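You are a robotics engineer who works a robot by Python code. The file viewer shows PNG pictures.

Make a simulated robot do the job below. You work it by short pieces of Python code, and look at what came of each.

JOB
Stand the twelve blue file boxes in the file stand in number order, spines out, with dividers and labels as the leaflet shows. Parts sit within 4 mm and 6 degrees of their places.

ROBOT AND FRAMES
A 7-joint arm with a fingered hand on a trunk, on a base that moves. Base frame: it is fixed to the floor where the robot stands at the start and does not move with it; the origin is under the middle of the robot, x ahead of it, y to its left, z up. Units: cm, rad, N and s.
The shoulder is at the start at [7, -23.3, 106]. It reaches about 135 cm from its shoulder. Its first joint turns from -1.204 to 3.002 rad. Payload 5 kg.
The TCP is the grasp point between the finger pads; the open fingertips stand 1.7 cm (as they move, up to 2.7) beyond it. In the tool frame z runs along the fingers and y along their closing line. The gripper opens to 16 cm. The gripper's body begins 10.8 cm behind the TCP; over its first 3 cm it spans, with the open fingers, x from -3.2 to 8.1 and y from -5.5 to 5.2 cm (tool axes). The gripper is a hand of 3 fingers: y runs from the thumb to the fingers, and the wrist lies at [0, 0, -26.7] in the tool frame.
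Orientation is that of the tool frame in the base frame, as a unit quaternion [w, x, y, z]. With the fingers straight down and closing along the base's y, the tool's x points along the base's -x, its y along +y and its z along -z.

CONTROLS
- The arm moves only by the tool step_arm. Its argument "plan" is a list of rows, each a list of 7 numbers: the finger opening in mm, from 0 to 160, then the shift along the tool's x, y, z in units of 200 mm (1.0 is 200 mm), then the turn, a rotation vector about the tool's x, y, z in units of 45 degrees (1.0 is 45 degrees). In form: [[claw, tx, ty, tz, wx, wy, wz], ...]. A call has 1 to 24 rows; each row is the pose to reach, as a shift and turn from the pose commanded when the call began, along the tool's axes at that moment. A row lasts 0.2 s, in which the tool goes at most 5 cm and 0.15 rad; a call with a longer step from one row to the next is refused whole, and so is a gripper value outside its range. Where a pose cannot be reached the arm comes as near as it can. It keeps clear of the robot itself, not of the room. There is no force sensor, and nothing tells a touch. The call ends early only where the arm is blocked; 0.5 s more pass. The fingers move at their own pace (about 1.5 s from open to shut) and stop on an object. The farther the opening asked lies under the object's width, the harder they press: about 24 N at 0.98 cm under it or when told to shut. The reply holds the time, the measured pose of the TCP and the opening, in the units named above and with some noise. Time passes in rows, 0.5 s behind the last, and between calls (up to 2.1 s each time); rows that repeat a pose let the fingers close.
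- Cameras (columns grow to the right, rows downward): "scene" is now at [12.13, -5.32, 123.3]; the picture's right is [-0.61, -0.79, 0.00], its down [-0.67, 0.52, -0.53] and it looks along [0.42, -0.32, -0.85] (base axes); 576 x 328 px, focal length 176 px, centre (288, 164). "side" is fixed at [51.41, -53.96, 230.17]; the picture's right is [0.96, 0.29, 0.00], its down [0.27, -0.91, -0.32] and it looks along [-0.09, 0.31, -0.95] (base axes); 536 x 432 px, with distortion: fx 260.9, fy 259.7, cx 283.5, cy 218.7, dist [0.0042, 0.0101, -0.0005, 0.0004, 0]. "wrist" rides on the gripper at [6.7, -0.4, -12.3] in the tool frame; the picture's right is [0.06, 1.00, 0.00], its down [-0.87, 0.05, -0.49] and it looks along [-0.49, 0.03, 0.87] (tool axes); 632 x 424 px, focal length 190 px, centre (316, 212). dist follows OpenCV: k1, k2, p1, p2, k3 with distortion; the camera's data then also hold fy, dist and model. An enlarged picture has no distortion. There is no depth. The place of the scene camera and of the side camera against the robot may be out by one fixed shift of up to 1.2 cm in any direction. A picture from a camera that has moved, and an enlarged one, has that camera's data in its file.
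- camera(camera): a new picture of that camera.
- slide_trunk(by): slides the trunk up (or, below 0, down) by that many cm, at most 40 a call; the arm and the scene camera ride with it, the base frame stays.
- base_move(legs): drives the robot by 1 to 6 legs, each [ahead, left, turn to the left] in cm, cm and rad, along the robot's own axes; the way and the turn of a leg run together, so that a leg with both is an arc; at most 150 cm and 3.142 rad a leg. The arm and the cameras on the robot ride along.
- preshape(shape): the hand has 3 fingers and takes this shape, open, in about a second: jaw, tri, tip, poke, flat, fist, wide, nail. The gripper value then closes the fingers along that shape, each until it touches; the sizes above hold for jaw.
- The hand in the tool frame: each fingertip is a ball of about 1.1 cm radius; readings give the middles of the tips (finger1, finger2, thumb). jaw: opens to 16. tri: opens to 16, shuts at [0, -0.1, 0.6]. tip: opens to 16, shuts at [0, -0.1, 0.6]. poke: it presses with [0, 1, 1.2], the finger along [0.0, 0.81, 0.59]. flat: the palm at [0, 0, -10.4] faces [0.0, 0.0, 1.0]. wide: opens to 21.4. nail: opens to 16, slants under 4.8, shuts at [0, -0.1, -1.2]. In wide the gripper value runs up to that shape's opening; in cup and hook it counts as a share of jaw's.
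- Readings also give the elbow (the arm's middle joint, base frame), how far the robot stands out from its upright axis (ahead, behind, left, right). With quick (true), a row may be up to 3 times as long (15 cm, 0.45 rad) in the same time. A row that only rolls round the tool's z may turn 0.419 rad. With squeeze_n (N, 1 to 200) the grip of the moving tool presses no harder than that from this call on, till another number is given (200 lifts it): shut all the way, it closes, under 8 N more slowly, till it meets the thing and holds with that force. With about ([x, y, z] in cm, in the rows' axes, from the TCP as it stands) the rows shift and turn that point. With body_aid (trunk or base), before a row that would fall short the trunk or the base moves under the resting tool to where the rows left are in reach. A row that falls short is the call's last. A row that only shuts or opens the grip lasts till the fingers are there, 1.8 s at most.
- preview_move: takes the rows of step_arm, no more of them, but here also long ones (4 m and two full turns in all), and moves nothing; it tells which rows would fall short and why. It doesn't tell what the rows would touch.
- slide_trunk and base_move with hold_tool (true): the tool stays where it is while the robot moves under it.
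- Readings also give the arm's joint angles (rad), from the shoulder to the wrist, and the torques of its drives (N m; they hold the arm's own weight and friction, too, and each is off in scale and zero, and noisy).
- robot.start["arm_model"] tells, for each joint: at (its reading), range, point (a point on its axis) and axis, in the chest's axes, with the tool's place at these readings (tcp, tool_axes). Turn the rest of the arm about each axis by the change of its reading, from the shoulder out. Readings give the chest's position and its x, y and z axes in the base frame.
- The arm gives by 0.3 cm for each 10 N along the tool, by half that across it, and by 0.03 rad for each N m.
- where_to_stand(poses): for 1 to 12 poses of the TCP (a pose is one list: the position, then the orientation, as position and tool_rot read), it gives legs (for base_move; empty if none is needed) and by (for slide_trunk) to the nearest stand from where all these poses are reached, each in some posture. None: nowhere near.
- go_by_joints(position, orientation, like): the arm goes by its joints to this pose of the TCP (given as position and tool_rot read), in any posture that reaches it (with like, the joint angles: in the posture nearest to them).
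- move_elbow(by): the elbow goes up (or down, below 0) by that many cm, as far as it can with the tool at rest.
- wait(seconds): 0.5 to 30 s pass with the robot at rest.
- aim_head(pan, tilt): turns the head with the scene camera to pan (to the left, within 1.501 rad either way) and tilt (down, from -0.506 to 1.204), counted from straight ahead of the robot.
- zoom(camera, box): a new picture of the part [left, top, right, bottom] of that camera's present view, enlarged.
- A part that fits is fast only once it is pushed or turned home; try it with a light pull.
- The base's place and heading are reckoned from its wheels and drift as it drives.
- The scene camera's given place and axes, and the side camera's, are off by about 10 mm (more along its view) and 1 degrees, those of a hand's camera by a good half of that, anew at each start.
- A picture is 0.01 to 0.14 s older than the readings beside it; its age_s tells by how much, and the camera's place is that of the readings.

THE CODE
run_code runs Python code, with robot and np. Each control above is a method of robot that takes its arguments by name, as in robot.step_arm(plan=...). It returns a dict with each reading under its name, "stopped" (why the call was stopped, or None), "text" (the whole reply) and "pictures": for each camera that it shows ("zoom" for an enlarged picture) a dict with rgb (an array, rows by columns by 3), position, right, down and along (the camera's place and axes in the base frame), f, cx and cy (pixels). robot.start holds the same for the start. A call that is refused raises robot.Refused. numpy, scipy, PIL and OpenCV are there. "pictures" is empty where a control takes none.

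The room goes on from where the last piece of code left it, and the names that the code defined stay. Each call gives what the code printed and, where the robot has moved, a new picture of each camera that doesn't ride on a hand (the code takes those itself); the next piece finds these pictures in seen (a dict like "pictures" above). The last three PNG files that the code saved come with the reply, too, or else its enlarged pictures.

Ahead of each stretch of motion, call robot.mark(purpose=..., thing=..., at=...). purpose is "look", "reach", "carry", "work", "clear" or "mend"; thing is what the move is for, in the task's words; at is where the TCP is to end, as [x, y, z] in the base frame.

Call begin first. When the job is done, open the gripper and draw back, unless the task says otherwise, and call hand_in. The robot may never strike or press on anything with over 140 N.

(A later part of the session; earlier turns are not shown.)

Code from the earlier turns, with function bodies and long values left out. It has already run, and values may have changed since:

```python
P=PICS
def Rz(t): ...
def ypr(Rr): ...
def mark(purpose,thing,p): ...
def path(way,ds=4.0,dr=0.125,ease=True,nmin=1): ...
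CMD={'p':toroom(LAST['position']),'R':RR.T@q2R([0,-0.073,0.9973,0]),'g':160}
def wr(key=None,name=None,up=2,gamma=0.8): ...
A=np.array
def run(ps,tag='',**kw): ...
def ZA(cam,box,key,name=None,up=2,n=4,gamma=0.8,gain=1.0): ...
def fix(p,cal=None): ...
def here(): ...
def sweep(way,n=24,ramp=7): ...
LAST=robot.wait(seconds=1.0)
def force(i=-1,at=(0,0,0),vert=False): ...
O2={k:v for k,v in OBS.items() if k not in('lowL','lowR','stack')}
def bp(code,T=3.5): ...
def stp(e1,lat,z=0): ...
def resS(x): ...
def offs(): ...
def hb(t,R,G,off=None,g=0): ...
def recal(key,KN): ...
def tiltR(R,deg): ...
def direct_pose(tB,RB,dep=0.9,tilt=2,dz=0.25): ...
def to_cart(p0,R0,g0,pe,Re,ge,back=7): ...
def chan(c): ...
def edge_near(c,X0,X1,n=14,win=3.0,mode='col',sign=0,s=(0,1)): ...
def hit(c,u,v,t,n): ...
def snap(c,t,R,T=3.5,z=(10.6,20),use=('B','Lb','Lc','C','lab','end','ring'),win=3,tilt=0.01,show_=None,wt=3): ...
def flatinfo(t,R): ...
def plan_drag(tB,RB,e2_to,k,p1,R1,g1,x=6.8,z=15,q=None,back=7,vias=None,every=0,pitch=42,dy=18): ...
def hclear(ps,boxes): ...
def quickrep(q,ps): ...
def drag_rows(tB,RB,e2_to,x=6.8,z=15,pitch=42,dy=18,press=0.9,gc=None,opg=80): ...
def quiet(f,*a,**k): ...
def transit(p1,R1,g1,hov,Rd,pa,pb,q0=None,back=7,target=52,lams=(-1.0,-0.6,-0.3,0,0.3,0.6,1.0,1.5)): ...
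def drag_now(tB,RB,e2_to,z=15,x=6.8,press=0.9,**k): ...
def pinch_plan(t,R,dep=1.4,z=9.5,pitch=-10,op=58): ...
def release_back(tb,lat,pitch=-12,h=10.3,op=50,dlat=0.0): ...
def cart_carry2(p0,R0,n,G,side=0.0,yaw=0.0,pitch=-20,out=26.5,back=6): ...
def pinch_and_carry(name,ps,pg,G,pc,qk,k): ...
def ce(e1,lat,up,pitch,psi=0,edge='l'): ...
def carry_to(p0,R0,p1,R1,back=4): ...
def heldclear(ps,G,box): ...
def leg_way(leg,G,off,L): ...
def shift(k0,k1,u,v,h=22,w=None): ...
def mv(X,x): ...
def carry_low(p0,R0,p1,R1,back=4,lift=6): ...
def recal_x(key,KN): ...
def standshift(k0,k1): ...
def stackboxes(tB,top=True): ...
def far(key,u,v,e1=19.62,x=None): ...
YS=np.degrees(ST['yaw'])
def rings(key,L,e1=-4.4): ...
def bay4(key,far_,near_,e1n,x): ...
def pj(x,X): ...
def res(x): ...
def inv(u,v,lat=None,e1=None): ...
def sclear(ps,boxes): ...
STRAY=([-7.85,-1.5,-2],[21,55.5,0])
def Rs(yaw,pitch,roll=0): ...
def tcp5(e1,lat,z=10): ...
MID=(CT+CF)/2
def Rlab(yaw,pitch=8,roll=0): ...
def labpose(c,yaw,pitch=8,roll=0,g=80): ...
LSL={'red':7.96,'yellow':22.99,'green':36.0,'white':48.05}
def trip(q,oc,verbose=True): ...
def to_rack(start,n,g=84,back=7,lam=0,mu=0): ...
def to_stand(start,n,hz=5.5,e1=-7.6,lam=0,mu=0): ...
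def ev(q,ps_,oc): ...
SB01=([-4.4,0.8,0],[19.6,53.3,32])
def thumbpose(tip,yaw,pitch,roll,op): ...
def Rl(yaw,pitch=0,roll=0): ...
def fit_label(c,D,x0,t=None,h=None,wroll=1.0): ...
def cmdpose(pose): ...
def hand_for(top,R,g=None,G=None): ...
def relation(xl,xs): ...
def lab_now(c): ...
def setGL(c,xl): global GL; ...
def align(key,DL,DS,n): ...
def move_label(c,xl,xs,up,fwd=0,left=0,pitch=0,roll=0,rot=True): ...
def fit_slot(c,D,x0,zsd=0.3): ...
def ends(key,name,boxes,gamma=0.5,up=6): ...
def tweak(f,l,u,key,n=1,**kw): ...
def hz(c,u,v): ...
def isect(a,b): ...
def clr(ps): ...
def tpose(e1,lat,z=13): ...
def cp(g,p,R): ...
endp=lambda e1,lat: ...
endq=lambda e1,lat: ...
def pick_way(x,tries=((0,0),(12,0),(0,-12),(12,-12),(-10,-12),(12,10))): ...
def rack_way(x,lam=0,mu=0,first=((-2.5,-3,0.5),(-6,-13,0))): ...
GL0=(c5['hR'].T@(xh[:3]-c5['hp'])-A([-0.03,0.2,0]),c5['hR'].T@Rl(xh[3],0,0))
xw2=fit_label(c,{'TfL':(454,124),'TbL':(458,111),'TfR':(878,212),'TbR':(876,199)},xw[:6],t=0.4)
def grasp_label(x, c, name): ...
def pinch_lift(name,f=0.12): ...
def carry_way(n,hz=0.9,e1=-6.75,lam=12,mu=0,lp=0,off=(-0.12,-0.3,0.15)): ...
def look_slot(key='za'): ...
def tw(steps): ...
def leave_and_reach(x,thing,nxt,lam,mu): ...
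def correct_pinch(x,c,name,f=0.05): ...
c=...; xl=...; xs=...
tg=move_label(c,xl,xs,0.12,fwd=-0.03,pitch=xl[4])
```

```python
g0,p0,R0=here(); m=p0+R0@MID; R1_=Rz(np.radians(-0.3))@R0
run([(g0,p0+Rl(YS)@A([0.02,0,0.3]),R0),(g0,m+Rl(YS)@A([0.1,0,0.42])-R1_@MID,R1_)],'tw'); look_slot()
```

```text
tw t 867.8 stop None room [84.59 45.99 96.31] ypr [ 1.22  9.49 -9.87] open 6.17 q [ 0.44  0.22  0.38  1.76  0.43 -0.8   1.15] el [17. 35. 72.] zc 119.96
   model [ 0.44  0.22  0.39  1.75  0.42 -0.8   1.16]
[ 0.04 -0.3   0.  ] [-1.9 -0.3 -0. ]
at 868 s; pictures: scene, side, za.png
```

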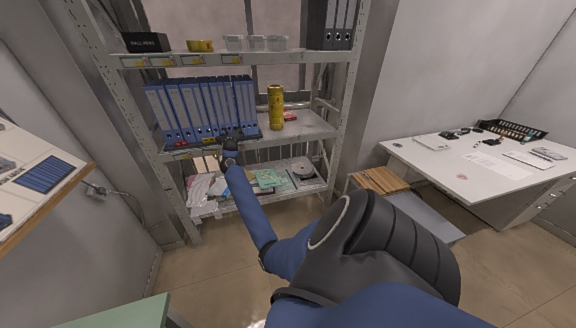

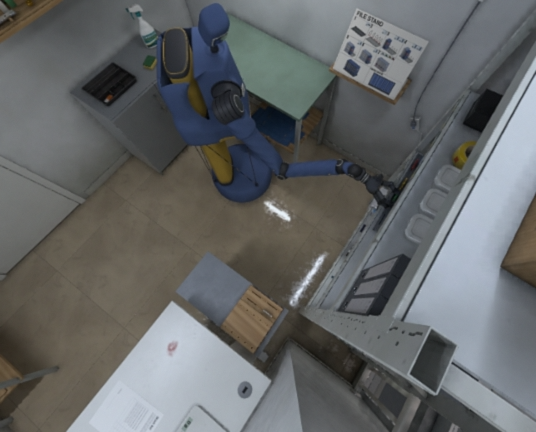

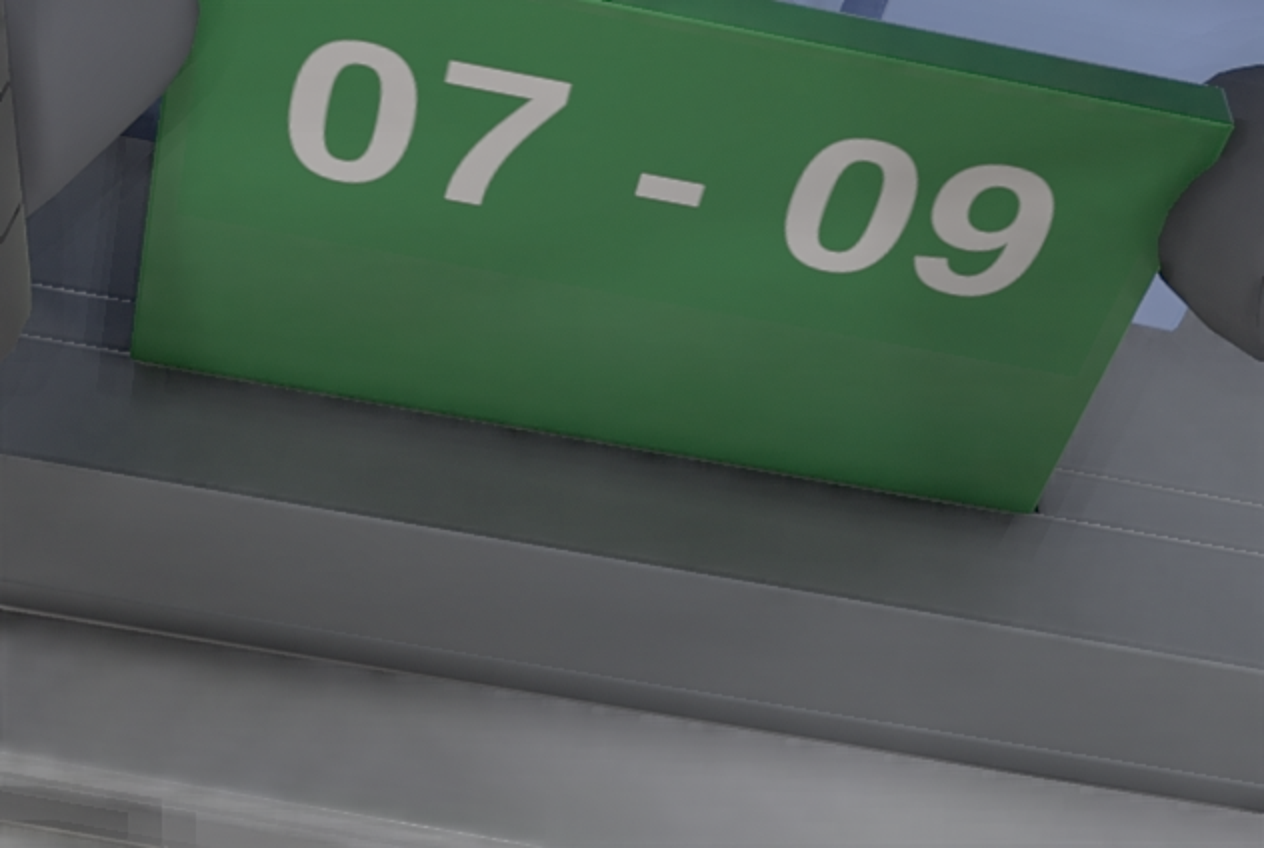

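```python
tw([(0.0,0,0.16),(0.1,0,0.16)])
```

```text
tw t 868.5 stop None room [84.67 46.   96.54] ypr [ 1.13  9.47 -9.96] open 6.17 q [ 0.44  0.22  0.38  1.76  0.43 -0.81  1.15] el [17. 35. 72.] zc 119.97
   model [ 0.44  0.22  0.39  1.75  0.43 -0.8   1.15]
[ 0.05 -0.3  -0.07] [-2.1 -0.6  0.3]
at 869 s; pictures: scene, side, za.png
```

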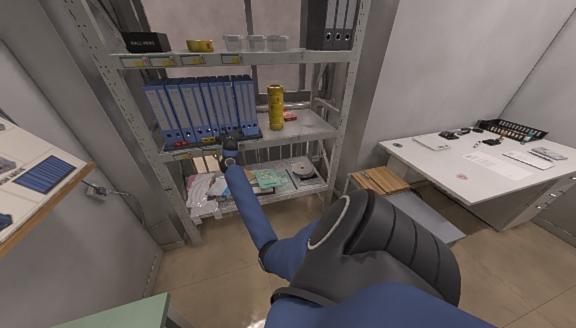

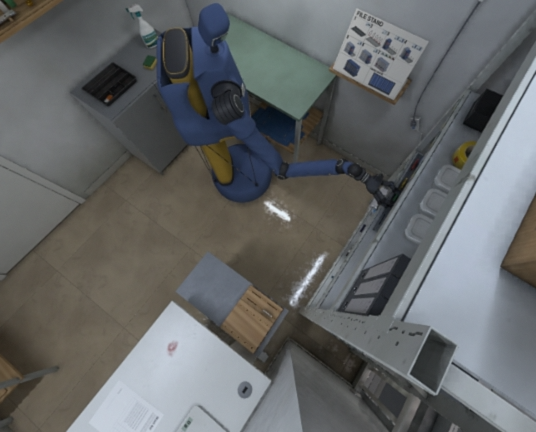

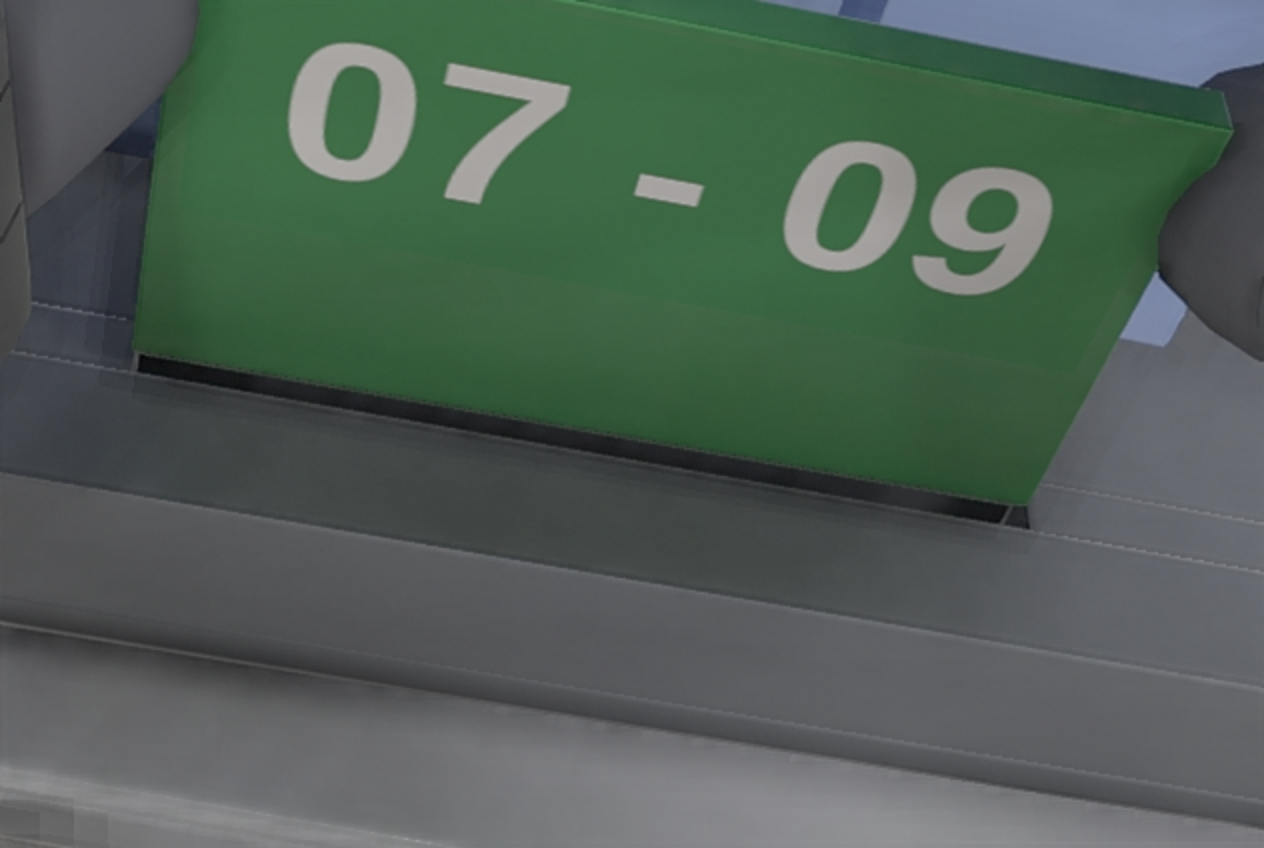

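```python
tw([(-0.03,0,-0.12),(-0.03,0,-0.4)])
```

```text
tw t 869.4 stop None room [84.77 45.98 96.1 ] ypr [ 1.11  9.55 -9.98] open 6.17 q [ 0.44  0.21  0.38  1.76  0.43 -0.8   1.15] el [17. 35. 72.] zc 119.97
   model [ 0.44  0.22  0.39  1.75  0.42 -0.79  1.16]
[-0.08 -0.28 -0.03] [ 1.2 -0.7 -0.4]
at 869 s; pictures: scene, side, za.png
```

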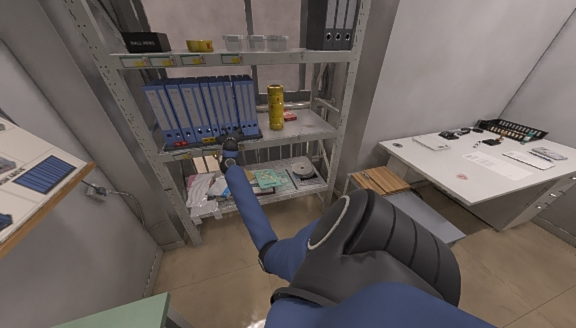

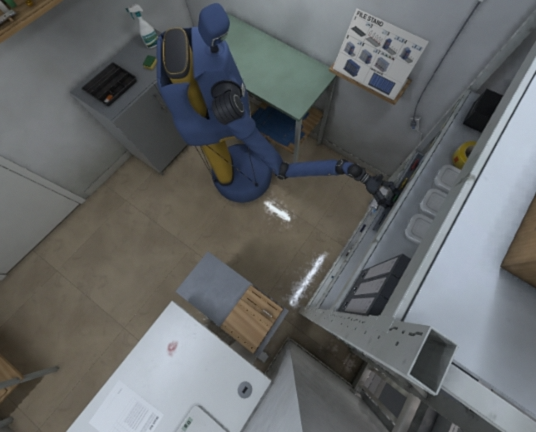

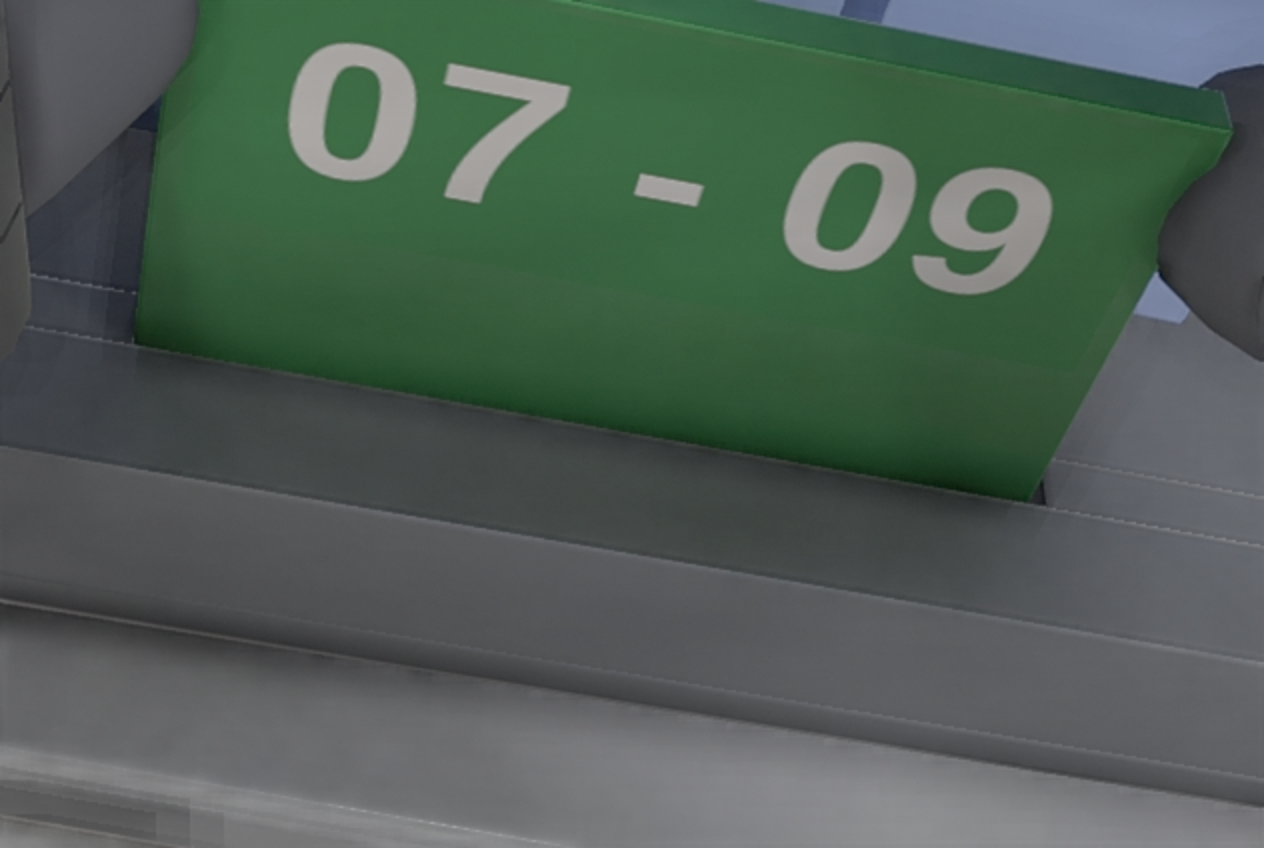

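```python
tw([(0.0,-0.02,-0.3),(0.0,-0.02,-0.7),(0.0,-0.02,-1.05),(0.0,-0.02,-1.3)])
ZA('wrist',[220,160,410,270],'zb','zb.png',n=2,gamma=0.6)
```

```text
tw t 870.6 stop None room [84.75 45.87 94.67] ypr [ 1.13  9.39 -9.95] open 6.17 q [ 0.43  0.21  0.39  1.75  0.41 -0.78  1.16] el [16. 35. 72.] zc 119.98
   model [ 0.43  0.21  0.39  1.74  0.41 -0.77  1.17]
[-0.06 -0.19  0.1 ] [ 1.3 -0.6  2.3]
at 871 s; pictures: scene, side, za.png, zb.png
```

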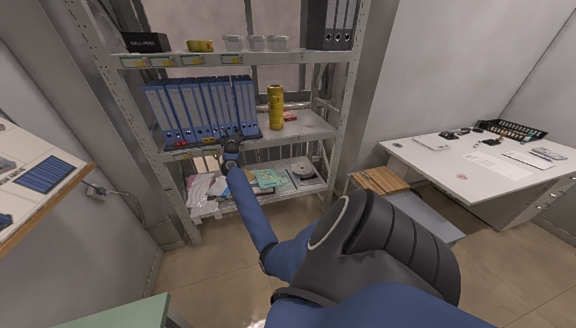

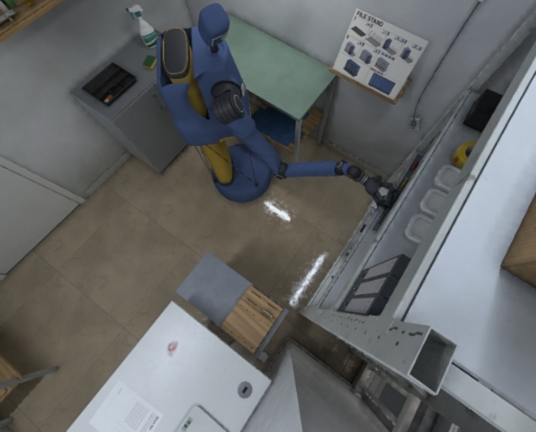

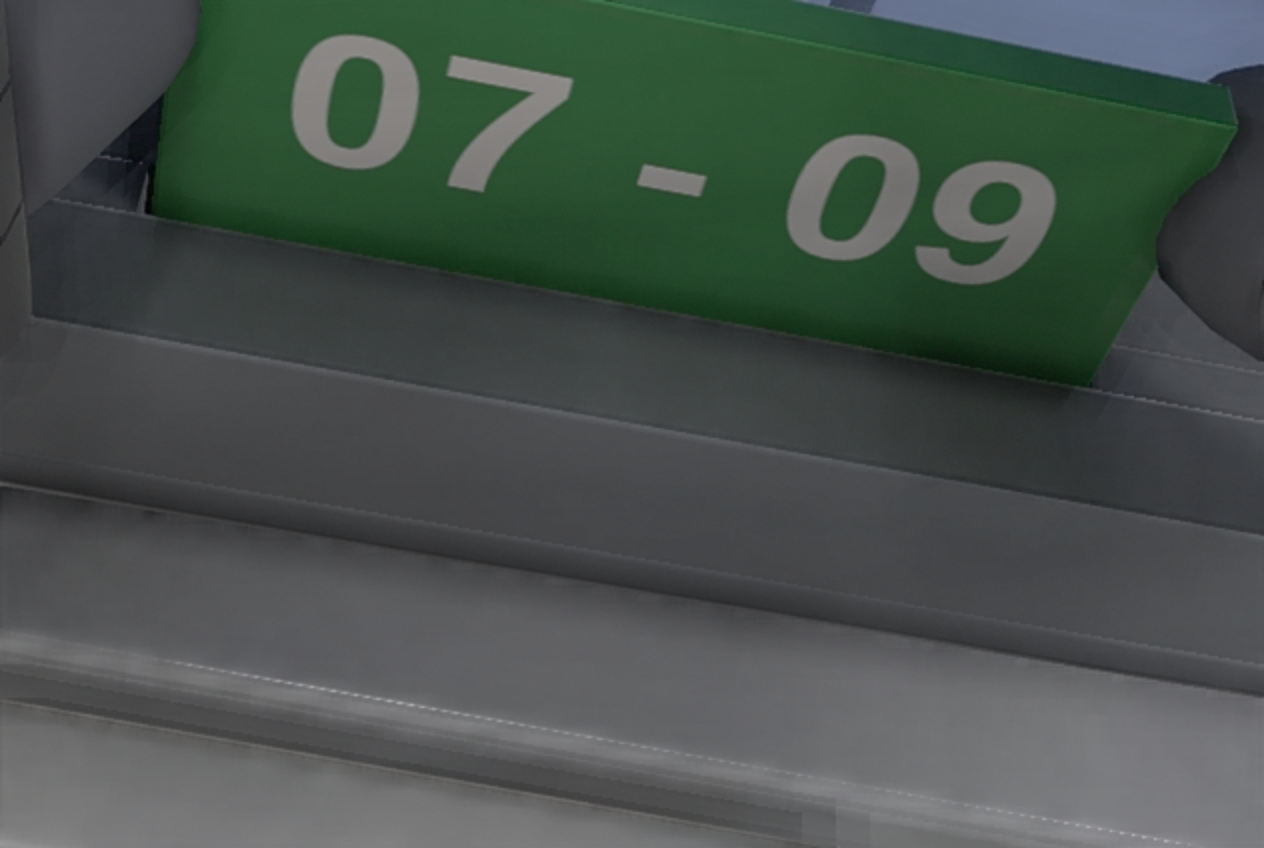

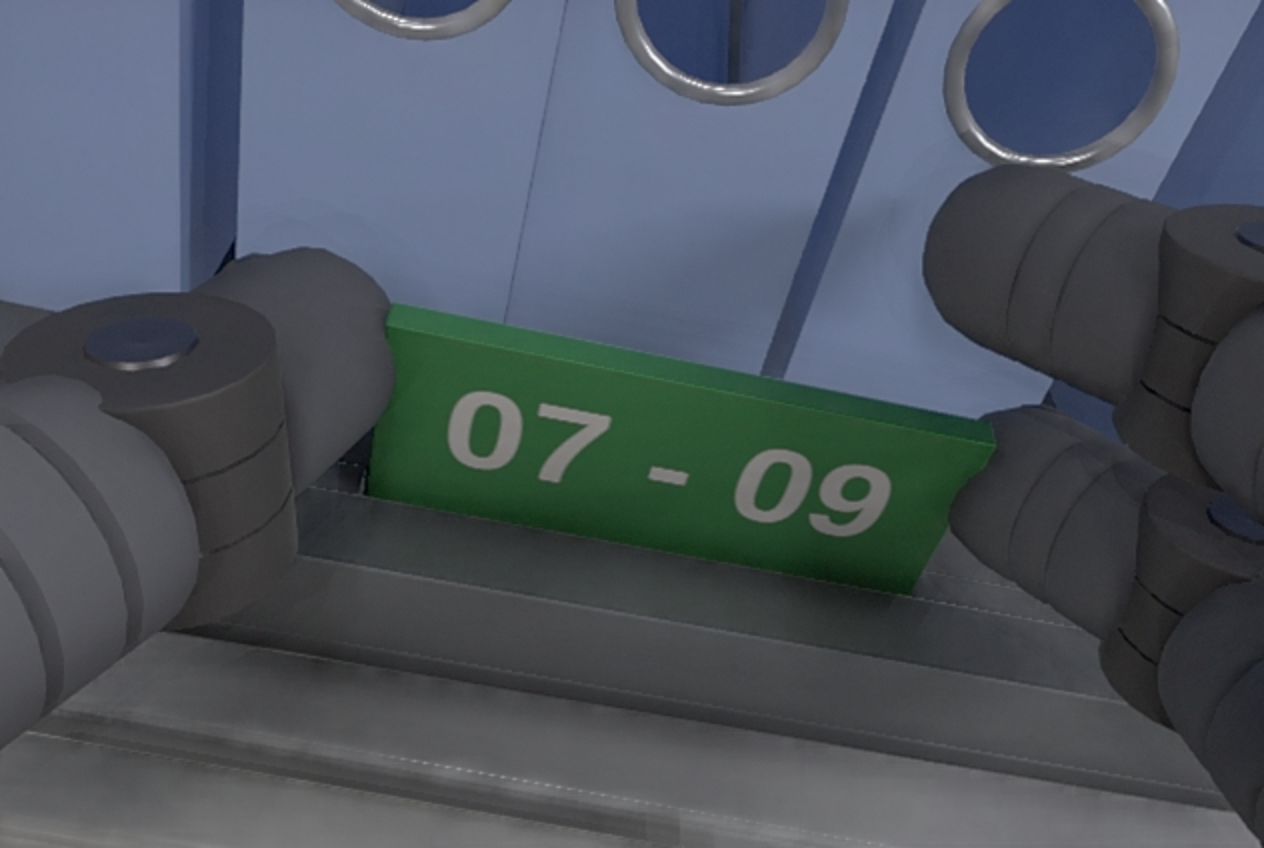

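```python
c=fix(P['zb']); fit_label(c,{'TfL':(386,324),'TbL':(392,303),'TfR':(995,444),'TbR':(991,422),'BfL':(368,495),'BfR':(911,595)},lab_now(c),t=0.4,wroll=10)
xwt=xw2.copy(); xwt[4]=-4
for lam,mu in ((14,0),(0,0),(14,12),(0,15)):
    pc,qk,gp,r=leave_and_reach(xwt,'','',lam,mu); q,_=ev(A(LAST['joint angles']),pc,None); print('   grasp',ev(q,path([pc[-1],gp]),None))
```

```text
label [85.   45.59 94.77  1.51 -3.2  -0.63  0.4   2.74] res 0.9
sweep: max step 5.8 0.123
[0.37 0.67 1.11 0.56 1.12 0.03 1.61] {'n': 24, 'sw': -25, 'marg': 0.32, 'j': 5, 'err': 0.02, 'body': 7.8, 'arm': (16.7, 'postR'), 'hand': (2.2, 'mid')}
[ 0.47  0.73  2.49  4.56  6.36  7.6  11.  ] [2.6  1.66 1.23 1.14 0.64]
   grasp (array([0.38, 0.73, 1.14, 0.43, 1.09, 0.08, 1.66]), {'n': 2, 'sw': -33, 'marg': 0.36, 'j': 5, 'err': 0.0, 'body': 18.6, 'arm': (14.8, 'cart'), 'hand': (2.6, 'cart')})
sweep: max step 5.7 0.112
[0.36 0.67 1.09 0.56 1.13 0.01 1.63] {'n': 24, 'sw': -24, 'marg': 0.3, 'j': 5, 'err': 0.01, 'body': 7.8, 'arm': (16.7, 'postR'), 'hand': (2.2, 'mid')}
[ 0.47  0.73  2.49  4.56  6.36  7.42 10.44] [2.6  1.66 1.23 1.14 0.64]
   grasp (array([0.38, 0.74, 1.11, 0.43, 1.1 , 0.06, 1.68]), {'n': 2, 'sw': -32, 'marg': 0.35, 'j': 5, 'err': 0.0, 'body': 18.6, 'arm': (14.8, 'cart'), 'hand': (2.6, 'cart')})
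sweep: max step 5.8 0.127
[ 0.35  0.68  1.04  0.54  1.15 -0.03  1.66] {'n': 24, 'sw': -21, 'marg': 0.29, 'j': 5, 'err': 0.02, 'body': 7.8, 'arm': (16.7, 'postR'), 'hand': (2.2, 'mid')}
[ 0.47  0.73  2.49  4.57  6.39  7.66 11.04] [2.59 1.65 1.23 1.14 0.64]
   grasp (array([0.37, 0.74, 1.06, 0.41, 1.12, 0.02, 1.72]), {'n': 2, 'sw': -31, 'marg': 0.33, 'j': 5, 'err': 0.0, 'body': 18.7, 'arm': (14.8, 'cart'), 'hand': (2.6, 'cart')})
sweep: max step 5.7 0.118
[ 0.34  0.68  1.01  0.54  1.16 -0.06  1.68] {'n': 24, 'sw': -20, 'marg': 0.23, 'j': 5, 'err': 0.01, 'body': 7.8, 'arm': (15.6, 'mid'), 'hand': (2.2, 'mid')}
[ 0.47  0.73  2.49  4.58  6.4   7.49 10.48] [2.59 1.65 1.23 1.14 0.64]
   grasp (array([ 0.36,  0.75,  1.03,  0.4 ,  1.12, -0.01,  1.74]), {'n': 2, 'sw': -30, 'marg': 0.32, 'j': 5, 'err': 0.0, 'body': 18.8, 'arm': (14.8, 'cart'), 'hand': (2.6, 'cart')})
at 871 s; pictures: none, as the robot has not moved
```

```python
pc,qk,gp,r=leave_and_reach(xwt,'','',10,4)
g0,p0,R0=here(); mark('clear','green label 07-09',pc[3][1]); run([(84,p0,R0)],'rel',squeeze_n=200)
mark('reach','white label 10-12',gp[1]); run(pc,'towhite',quick=qk); print(offs()[0],LAST['fingertips'])
wr(); ZA('wrist',[220,150,410,270],'zl16','zl16.png',n=2)
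```

```text
sweep: max step 5.8 0.116
[0.36 0.67 1.08 0.55 1.13 0.   1.64] {'n': 24, 'sw': -23, 'marg': 0.31, 'j': 5, 'err': 0.01, 'body': 7.8, 'arm': (16.7, 'postR'), 'hand': (2.2, 'mid')}
[ 0.47  0.73  2.49  4.56  6.37  7.55 10.83] [2.6  1.66 1.23 1.14 0.64]
rel t 871.8 stop None room [84.74 45.7  94.56] ypr [ 1.16  9.33 -9.77] open 8.36 q [ 0.43  0.21  0.39  1.75  0.41 -0.78  1.16] el [16. 35. 72.] zc 119.97
   model [ 0.43  0.21  0.4   1.74  0.41 -0.77  1.17]
towhite t 877.0 stop None room [ 62.26 -41.33  61.65] ypr [-90.83   7.84  -9.69] open 8.46 q [ 0.34  0.65  1.07  0.62  1.15 -0.02  1.61] el [25. 11. 80.] zc 119.81
   model [0.36 0.67 1.08 0.56 1.13 0.   1.63]
[ 0.22 -0.06 -0.26] [[1.51, 5.31, 0.75], [-1.43, 5.24, 0.64], [0.01, -5.38, 0.5]]
at 877 s; pictures: scene, side, zl16.png
```

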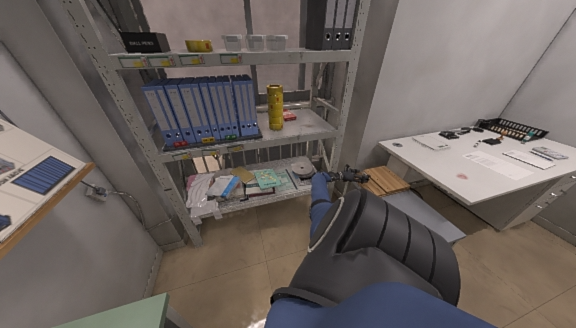

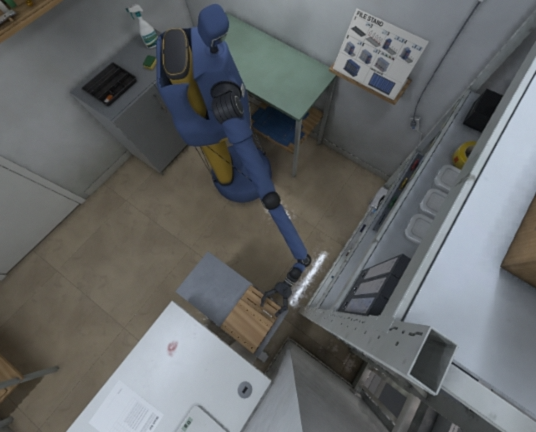

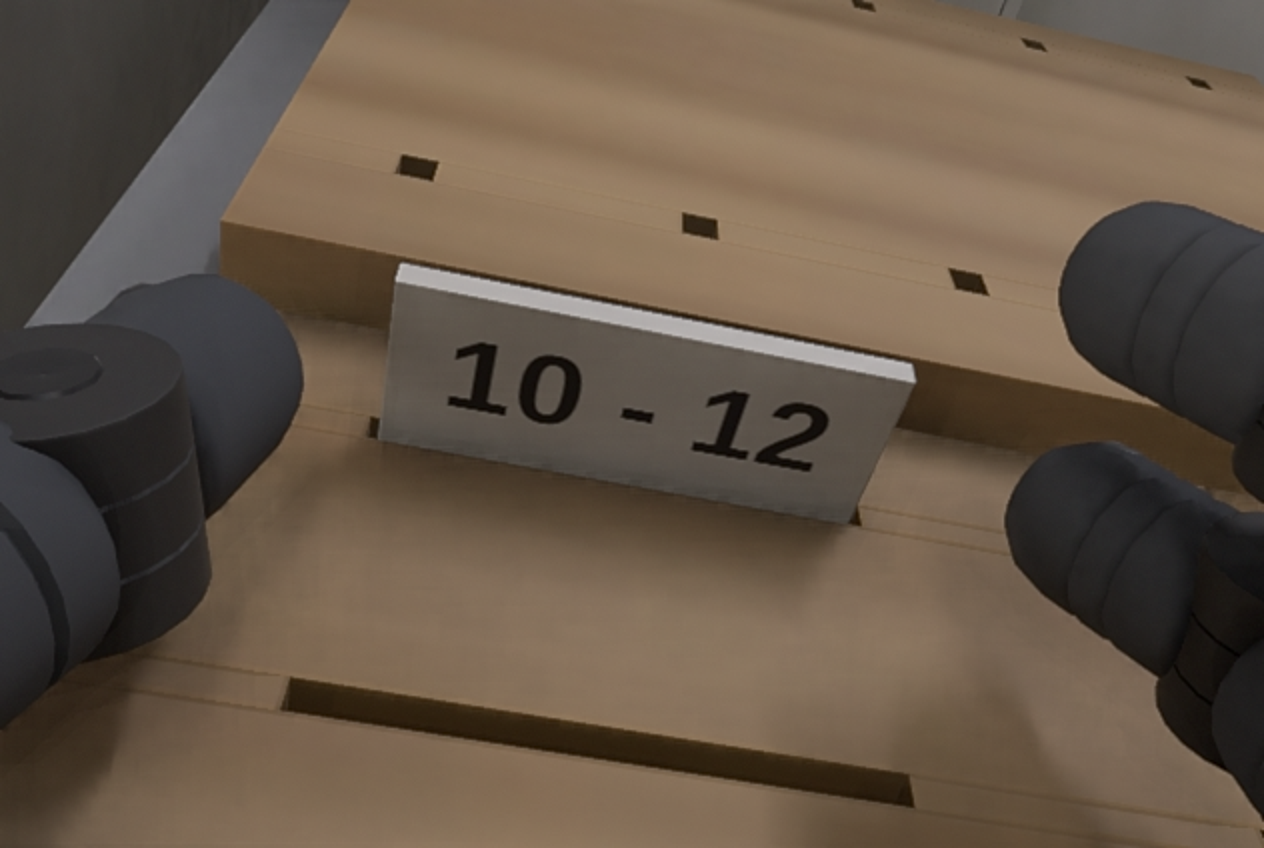

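```python
c=fix(P['zl16'])
xw3=fit_label(c,{'TfL':(396,279),'TbL':(400,263),'TfR':(915,382),'TbR':(912,365),'BfL':(378,439),'BfR':(849,524)},xw2[:6],t=0.4)
grasp_label(xw3,c,'white label 10-12'); print(force(-1)[0])
```

```text
label [ 62.23 -44.41  61.04 -89.46  -3.77  -0.11   0.4    2.77] res 0.9
at t 878.4 stop None room [ 62.35 -44.01  60.83] ypr [-89.92   8.16  -9.55] open 8.46 q [ 0.33  0.69  1.1   0.55  1.1  -0.01  1.65] el [26.  9. 82.] zc 119.81
   model [0.35 0.71 1.09 0.5  1.09 0.01 1.66]
tips [array([-0.07,  4.71, -1.03]), array([ 0.03, -4.51, -1.05])]
[-0.2 -2.  -0. ]
at 878 s; pictures: scene, side, zg.png
```

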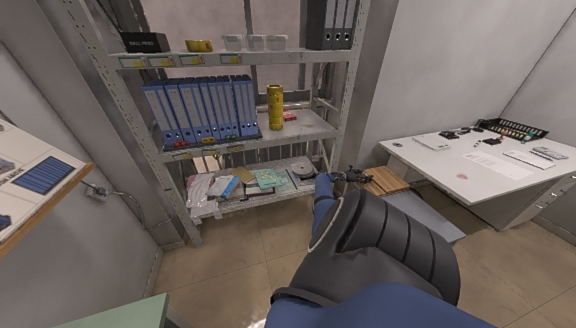

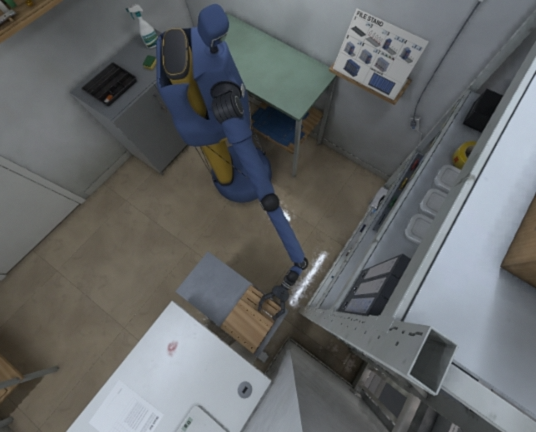

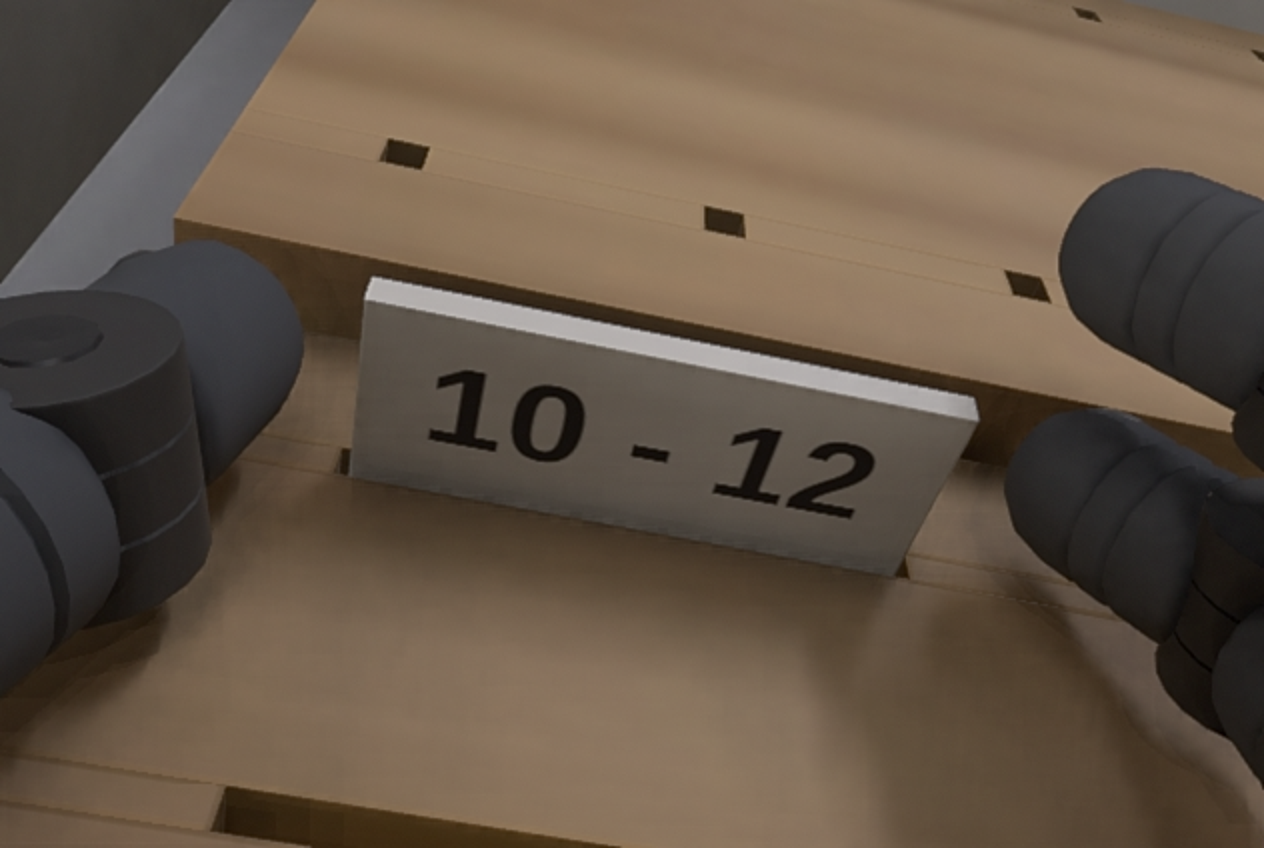

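```python
c=fix(P['zg'])
x_=fit_label(c,{'TfL':(365,298),'TbL':(371,276),'TfR':(979,421),'TbR':(975,398),'BfL':(348,476),'BfR':(895,576)},xw3[:6],t=0.4)
correct_pinch(x_,c,'white label 10-12',f=0.15)
```

```text
label [ 62.19 -44.21  60.91 -89.29  -4.25  -0.06   0.4    2.78] res 0.8
corr [ 0.04 -0.07  0.26]
pinch t 879.6 stop None room [ 62.41 -43.89  61.09] ypr [-89.92   8.16  -9.55] open 6.21 q [ 0.33  0.69  1.09  0.55  1.1  -0.01  1.64] el [26.  9. 82.] zc 119.81
   model [0.35 0.71 1.09 0.51 1.09 0.01 1.65]
[[1.49, 3.92, 0.66], [-1.49, 4.48, 0.72], [0.02, -4.35, 0.4]]
lift t 881.1 stop None room [ 62.36 -44.01  63.84] ypr [-89.82   8.28  -9.56] open 6.14 q [ 0.31  0.67  1.09  0.67  1.11 -0.07  1.57] el [25. 10. 81.] zc 119.81
   model [ 0.32  0.68  1.08  0.63  1.1  -0.06  1.59]
[[1.53, 3.81, 0.64], [-1.44, 4.41, 0.73], [-0.03, -4.22, 0.44]] [-0.  -2.4 -0.9]
at 881 s; pictures: scene, side, zh.png
```

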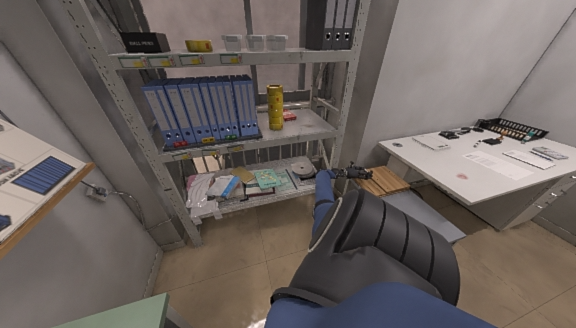

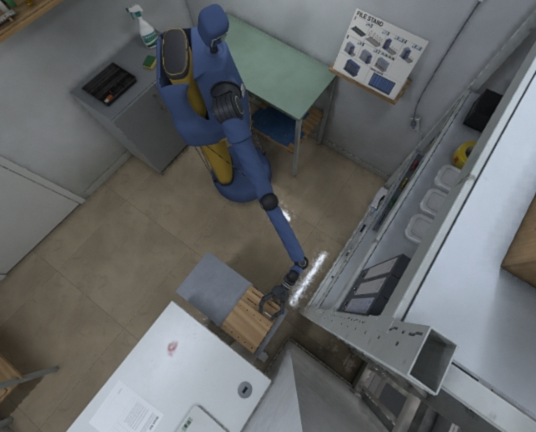

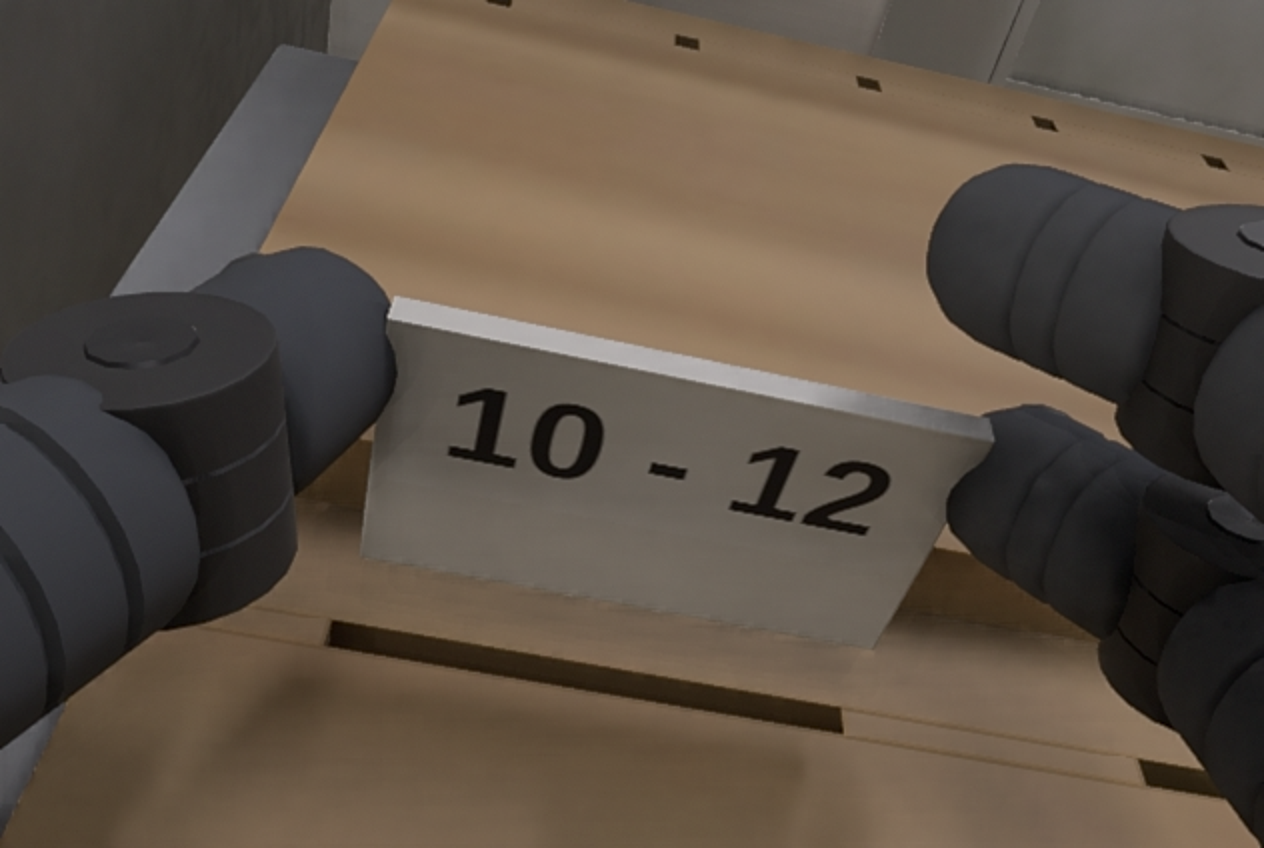

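```python
c=fix(P['zh']); GL=GL0
xl=fit_label(c,{'TfL':(388,318),'TbL':(394,296),'TfR':(994,442),'TbR':(990,419),'BfL':(361,556),'BfR':(874,648)},lab_now(c),t=0.4,h=4.0,wroll=10); setGL(c,xl)
W=carry_way('white',lp=-1.8,lam=8,off=(-0.12,-0.15,0.08)); pc,qk=sweep(W,24,6); q,r=ev(A(LAST['joint angles']),pc,None); print(q.round(2),r); print(sclear(pc,[SB01,STRAY])[-8:],hclear(pc,[O2['tape'],O2['postR'],O2['mid']]).min())
if r['arm'][0]>=4.5 and r['marg']>0.1 and r['body']>3:
    mark('carry','white label 10-12',stp(-6.45,LSL['white'],2.4)); run(pc,'carry',quick=qk); wr(); look_slot()
```

```text
label [ 62.08 -44.43  64.04 -89.16  -4.41   0.19   0.4    4.  ] res 1.1
sweep: max step 5.2 0.098
[ 0.34  0.32  0.55  1.82  0.16 -0.9   1.37] {'n': 24, 'sw': 3, 'marg': 0.36, 'j': 5, 'err': 0.02, 'body': 10.9, 'arm': (15.1, 'postR'), 'hand': (1.7, 'mid')}
[7.93 6.58 6.49 5.43 3.52 1.89 1.13 0.96] 1.3857359084907501
carry t 886.2 stop None room [84.59 33.91 96.98] ypr [  0.97  10.93 -10.04] open 6.13 q [ 0.34  0.33  0.54  1.83  0.18 -0.91  1.37] el [17. 27. 71.] zc 119.84
   model [ 0.34  0.32  0.55  1.82  0.16 -0.9   1.37]
[-0.07 -0.25  0.07] [-2.2 -0.5  0.4]
at 886 s; pictures: scene, side, za.png
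```

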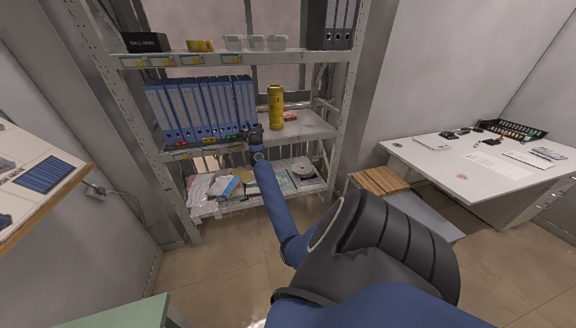

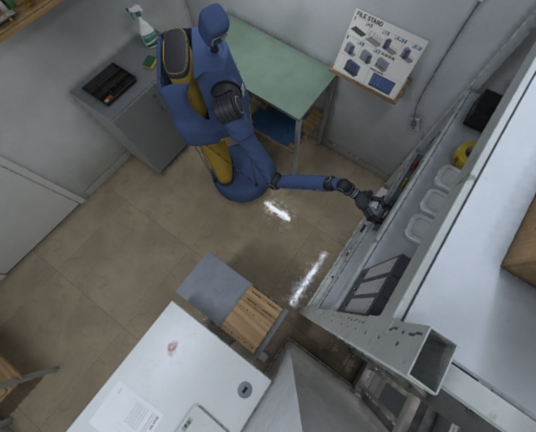

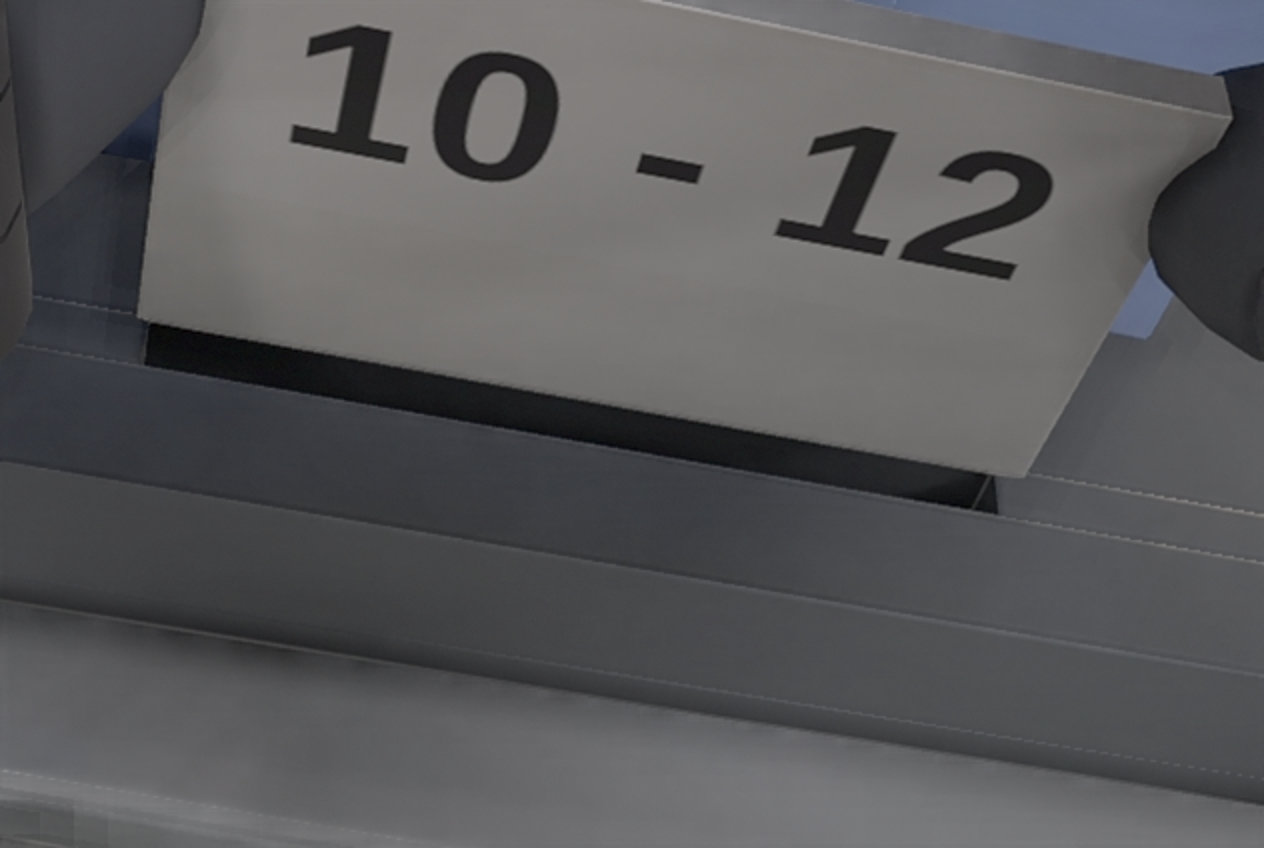

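```python
c,xl,xs,B=align('za',[(137,316),(1026,476)],{'f1':(144,364),'bL':(149,317),'fR':(999,515),'b1':(1264,514),'f2':(1264,563),'b2':(35,297)},'white')
tg=move_label(c,xl,xs,0.12,fwd=0.0,pitch=xl[4]); print(tg[1]-CMD['p'],ypr(tg[2])-ypr(CMD['R']))
run(path([here(),tg],ds=0.4),'al'); look_slot()
```

```text
slot [ -6.42 -47.89   0.06] 0.3 res [-0.4  0.   0.   0.  -0.3 -2.   1.7  0.3]
bottom L (fwd,left,up) [-0.29  3.55  0.82] R [-0.31 -3.45  0.84] mid [-0.3   0.05  0.83] dyaw -0.22 pitch -1.9 roll -0.1
[ 0.3  -0.05 -0.71] [0.24 0.   0.1 ]
al t 887.3 stop None room [84.82 33.74 96.21] ypr [ 1.62 11.   -9.99] open 6.13 q [ 0.34  0.32  0.56  1.82  0.14 -0.9   1.38] el [17. 27. 71.] zc 119.84
   model [ 0.34  0.32  0.56  1.81  0.13 -0.89  1.39]
[-0.   -0.13  0.13] [ 1.8 -0.7 -0.3]
at 887 s; pictures: scene, side, za.png
```

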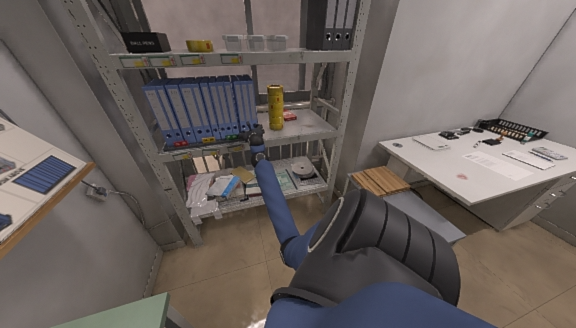

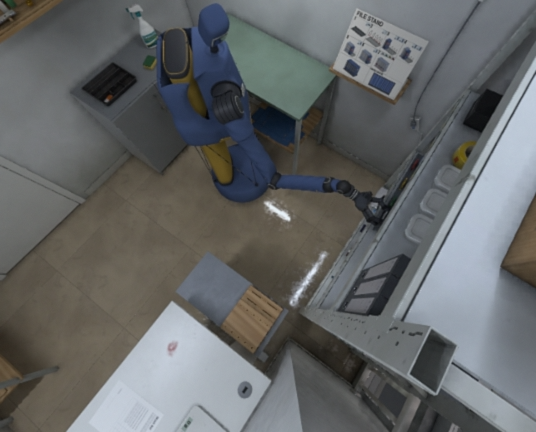

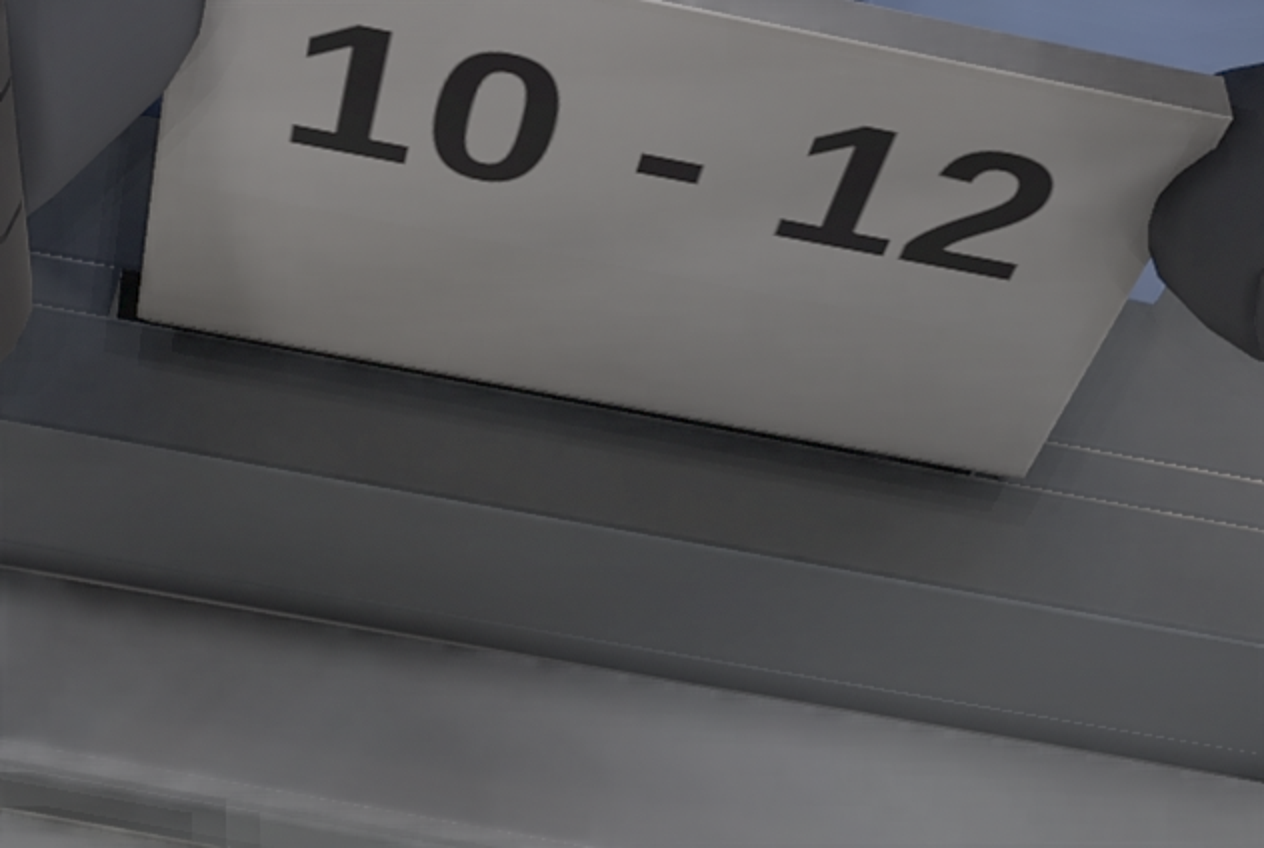

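```python
c,xl,xs,B=align('za',[(137,316),(1026,476)],{'f1':(118,318),'bL':(121,270),'fR':(1003,479),'b1':(1264,482),'f2':(1264,530),'b2':(35,255)},'white')
tw([(0.04,0.18,0.03)])
```

```text
slot [ -6.56 -47.94   0.04] 0.39 res [-0.7  0.1  0.  -0.4  1.6 -0.1  1.5  1. ]
bottom L (fwd,left,up) [-0.09  3.31  0.13] R [-0.07 -3.69  0.14] mid [-0.08 -0.19  0.13] dyaw 0.21 pitch -1.8 roll -0.04
tw t 887.8 stop None room [84.87 33.94 96.37] ypr [ 1.55 11.   -9.91] open 6.13 q [ 0.34  0.32  0.55  1.82  0.15 -0.9   1.38] el [17. 27. 71.] zc 119.84
   model [ 0.34  0.32  0.56  1.81  0.14 -0.89  1.39]
[-0.01 -0.15 -0.  ] [ 1.2 -0.5 -0.8]
at 888 s; pictures: scene, side, za.png
```

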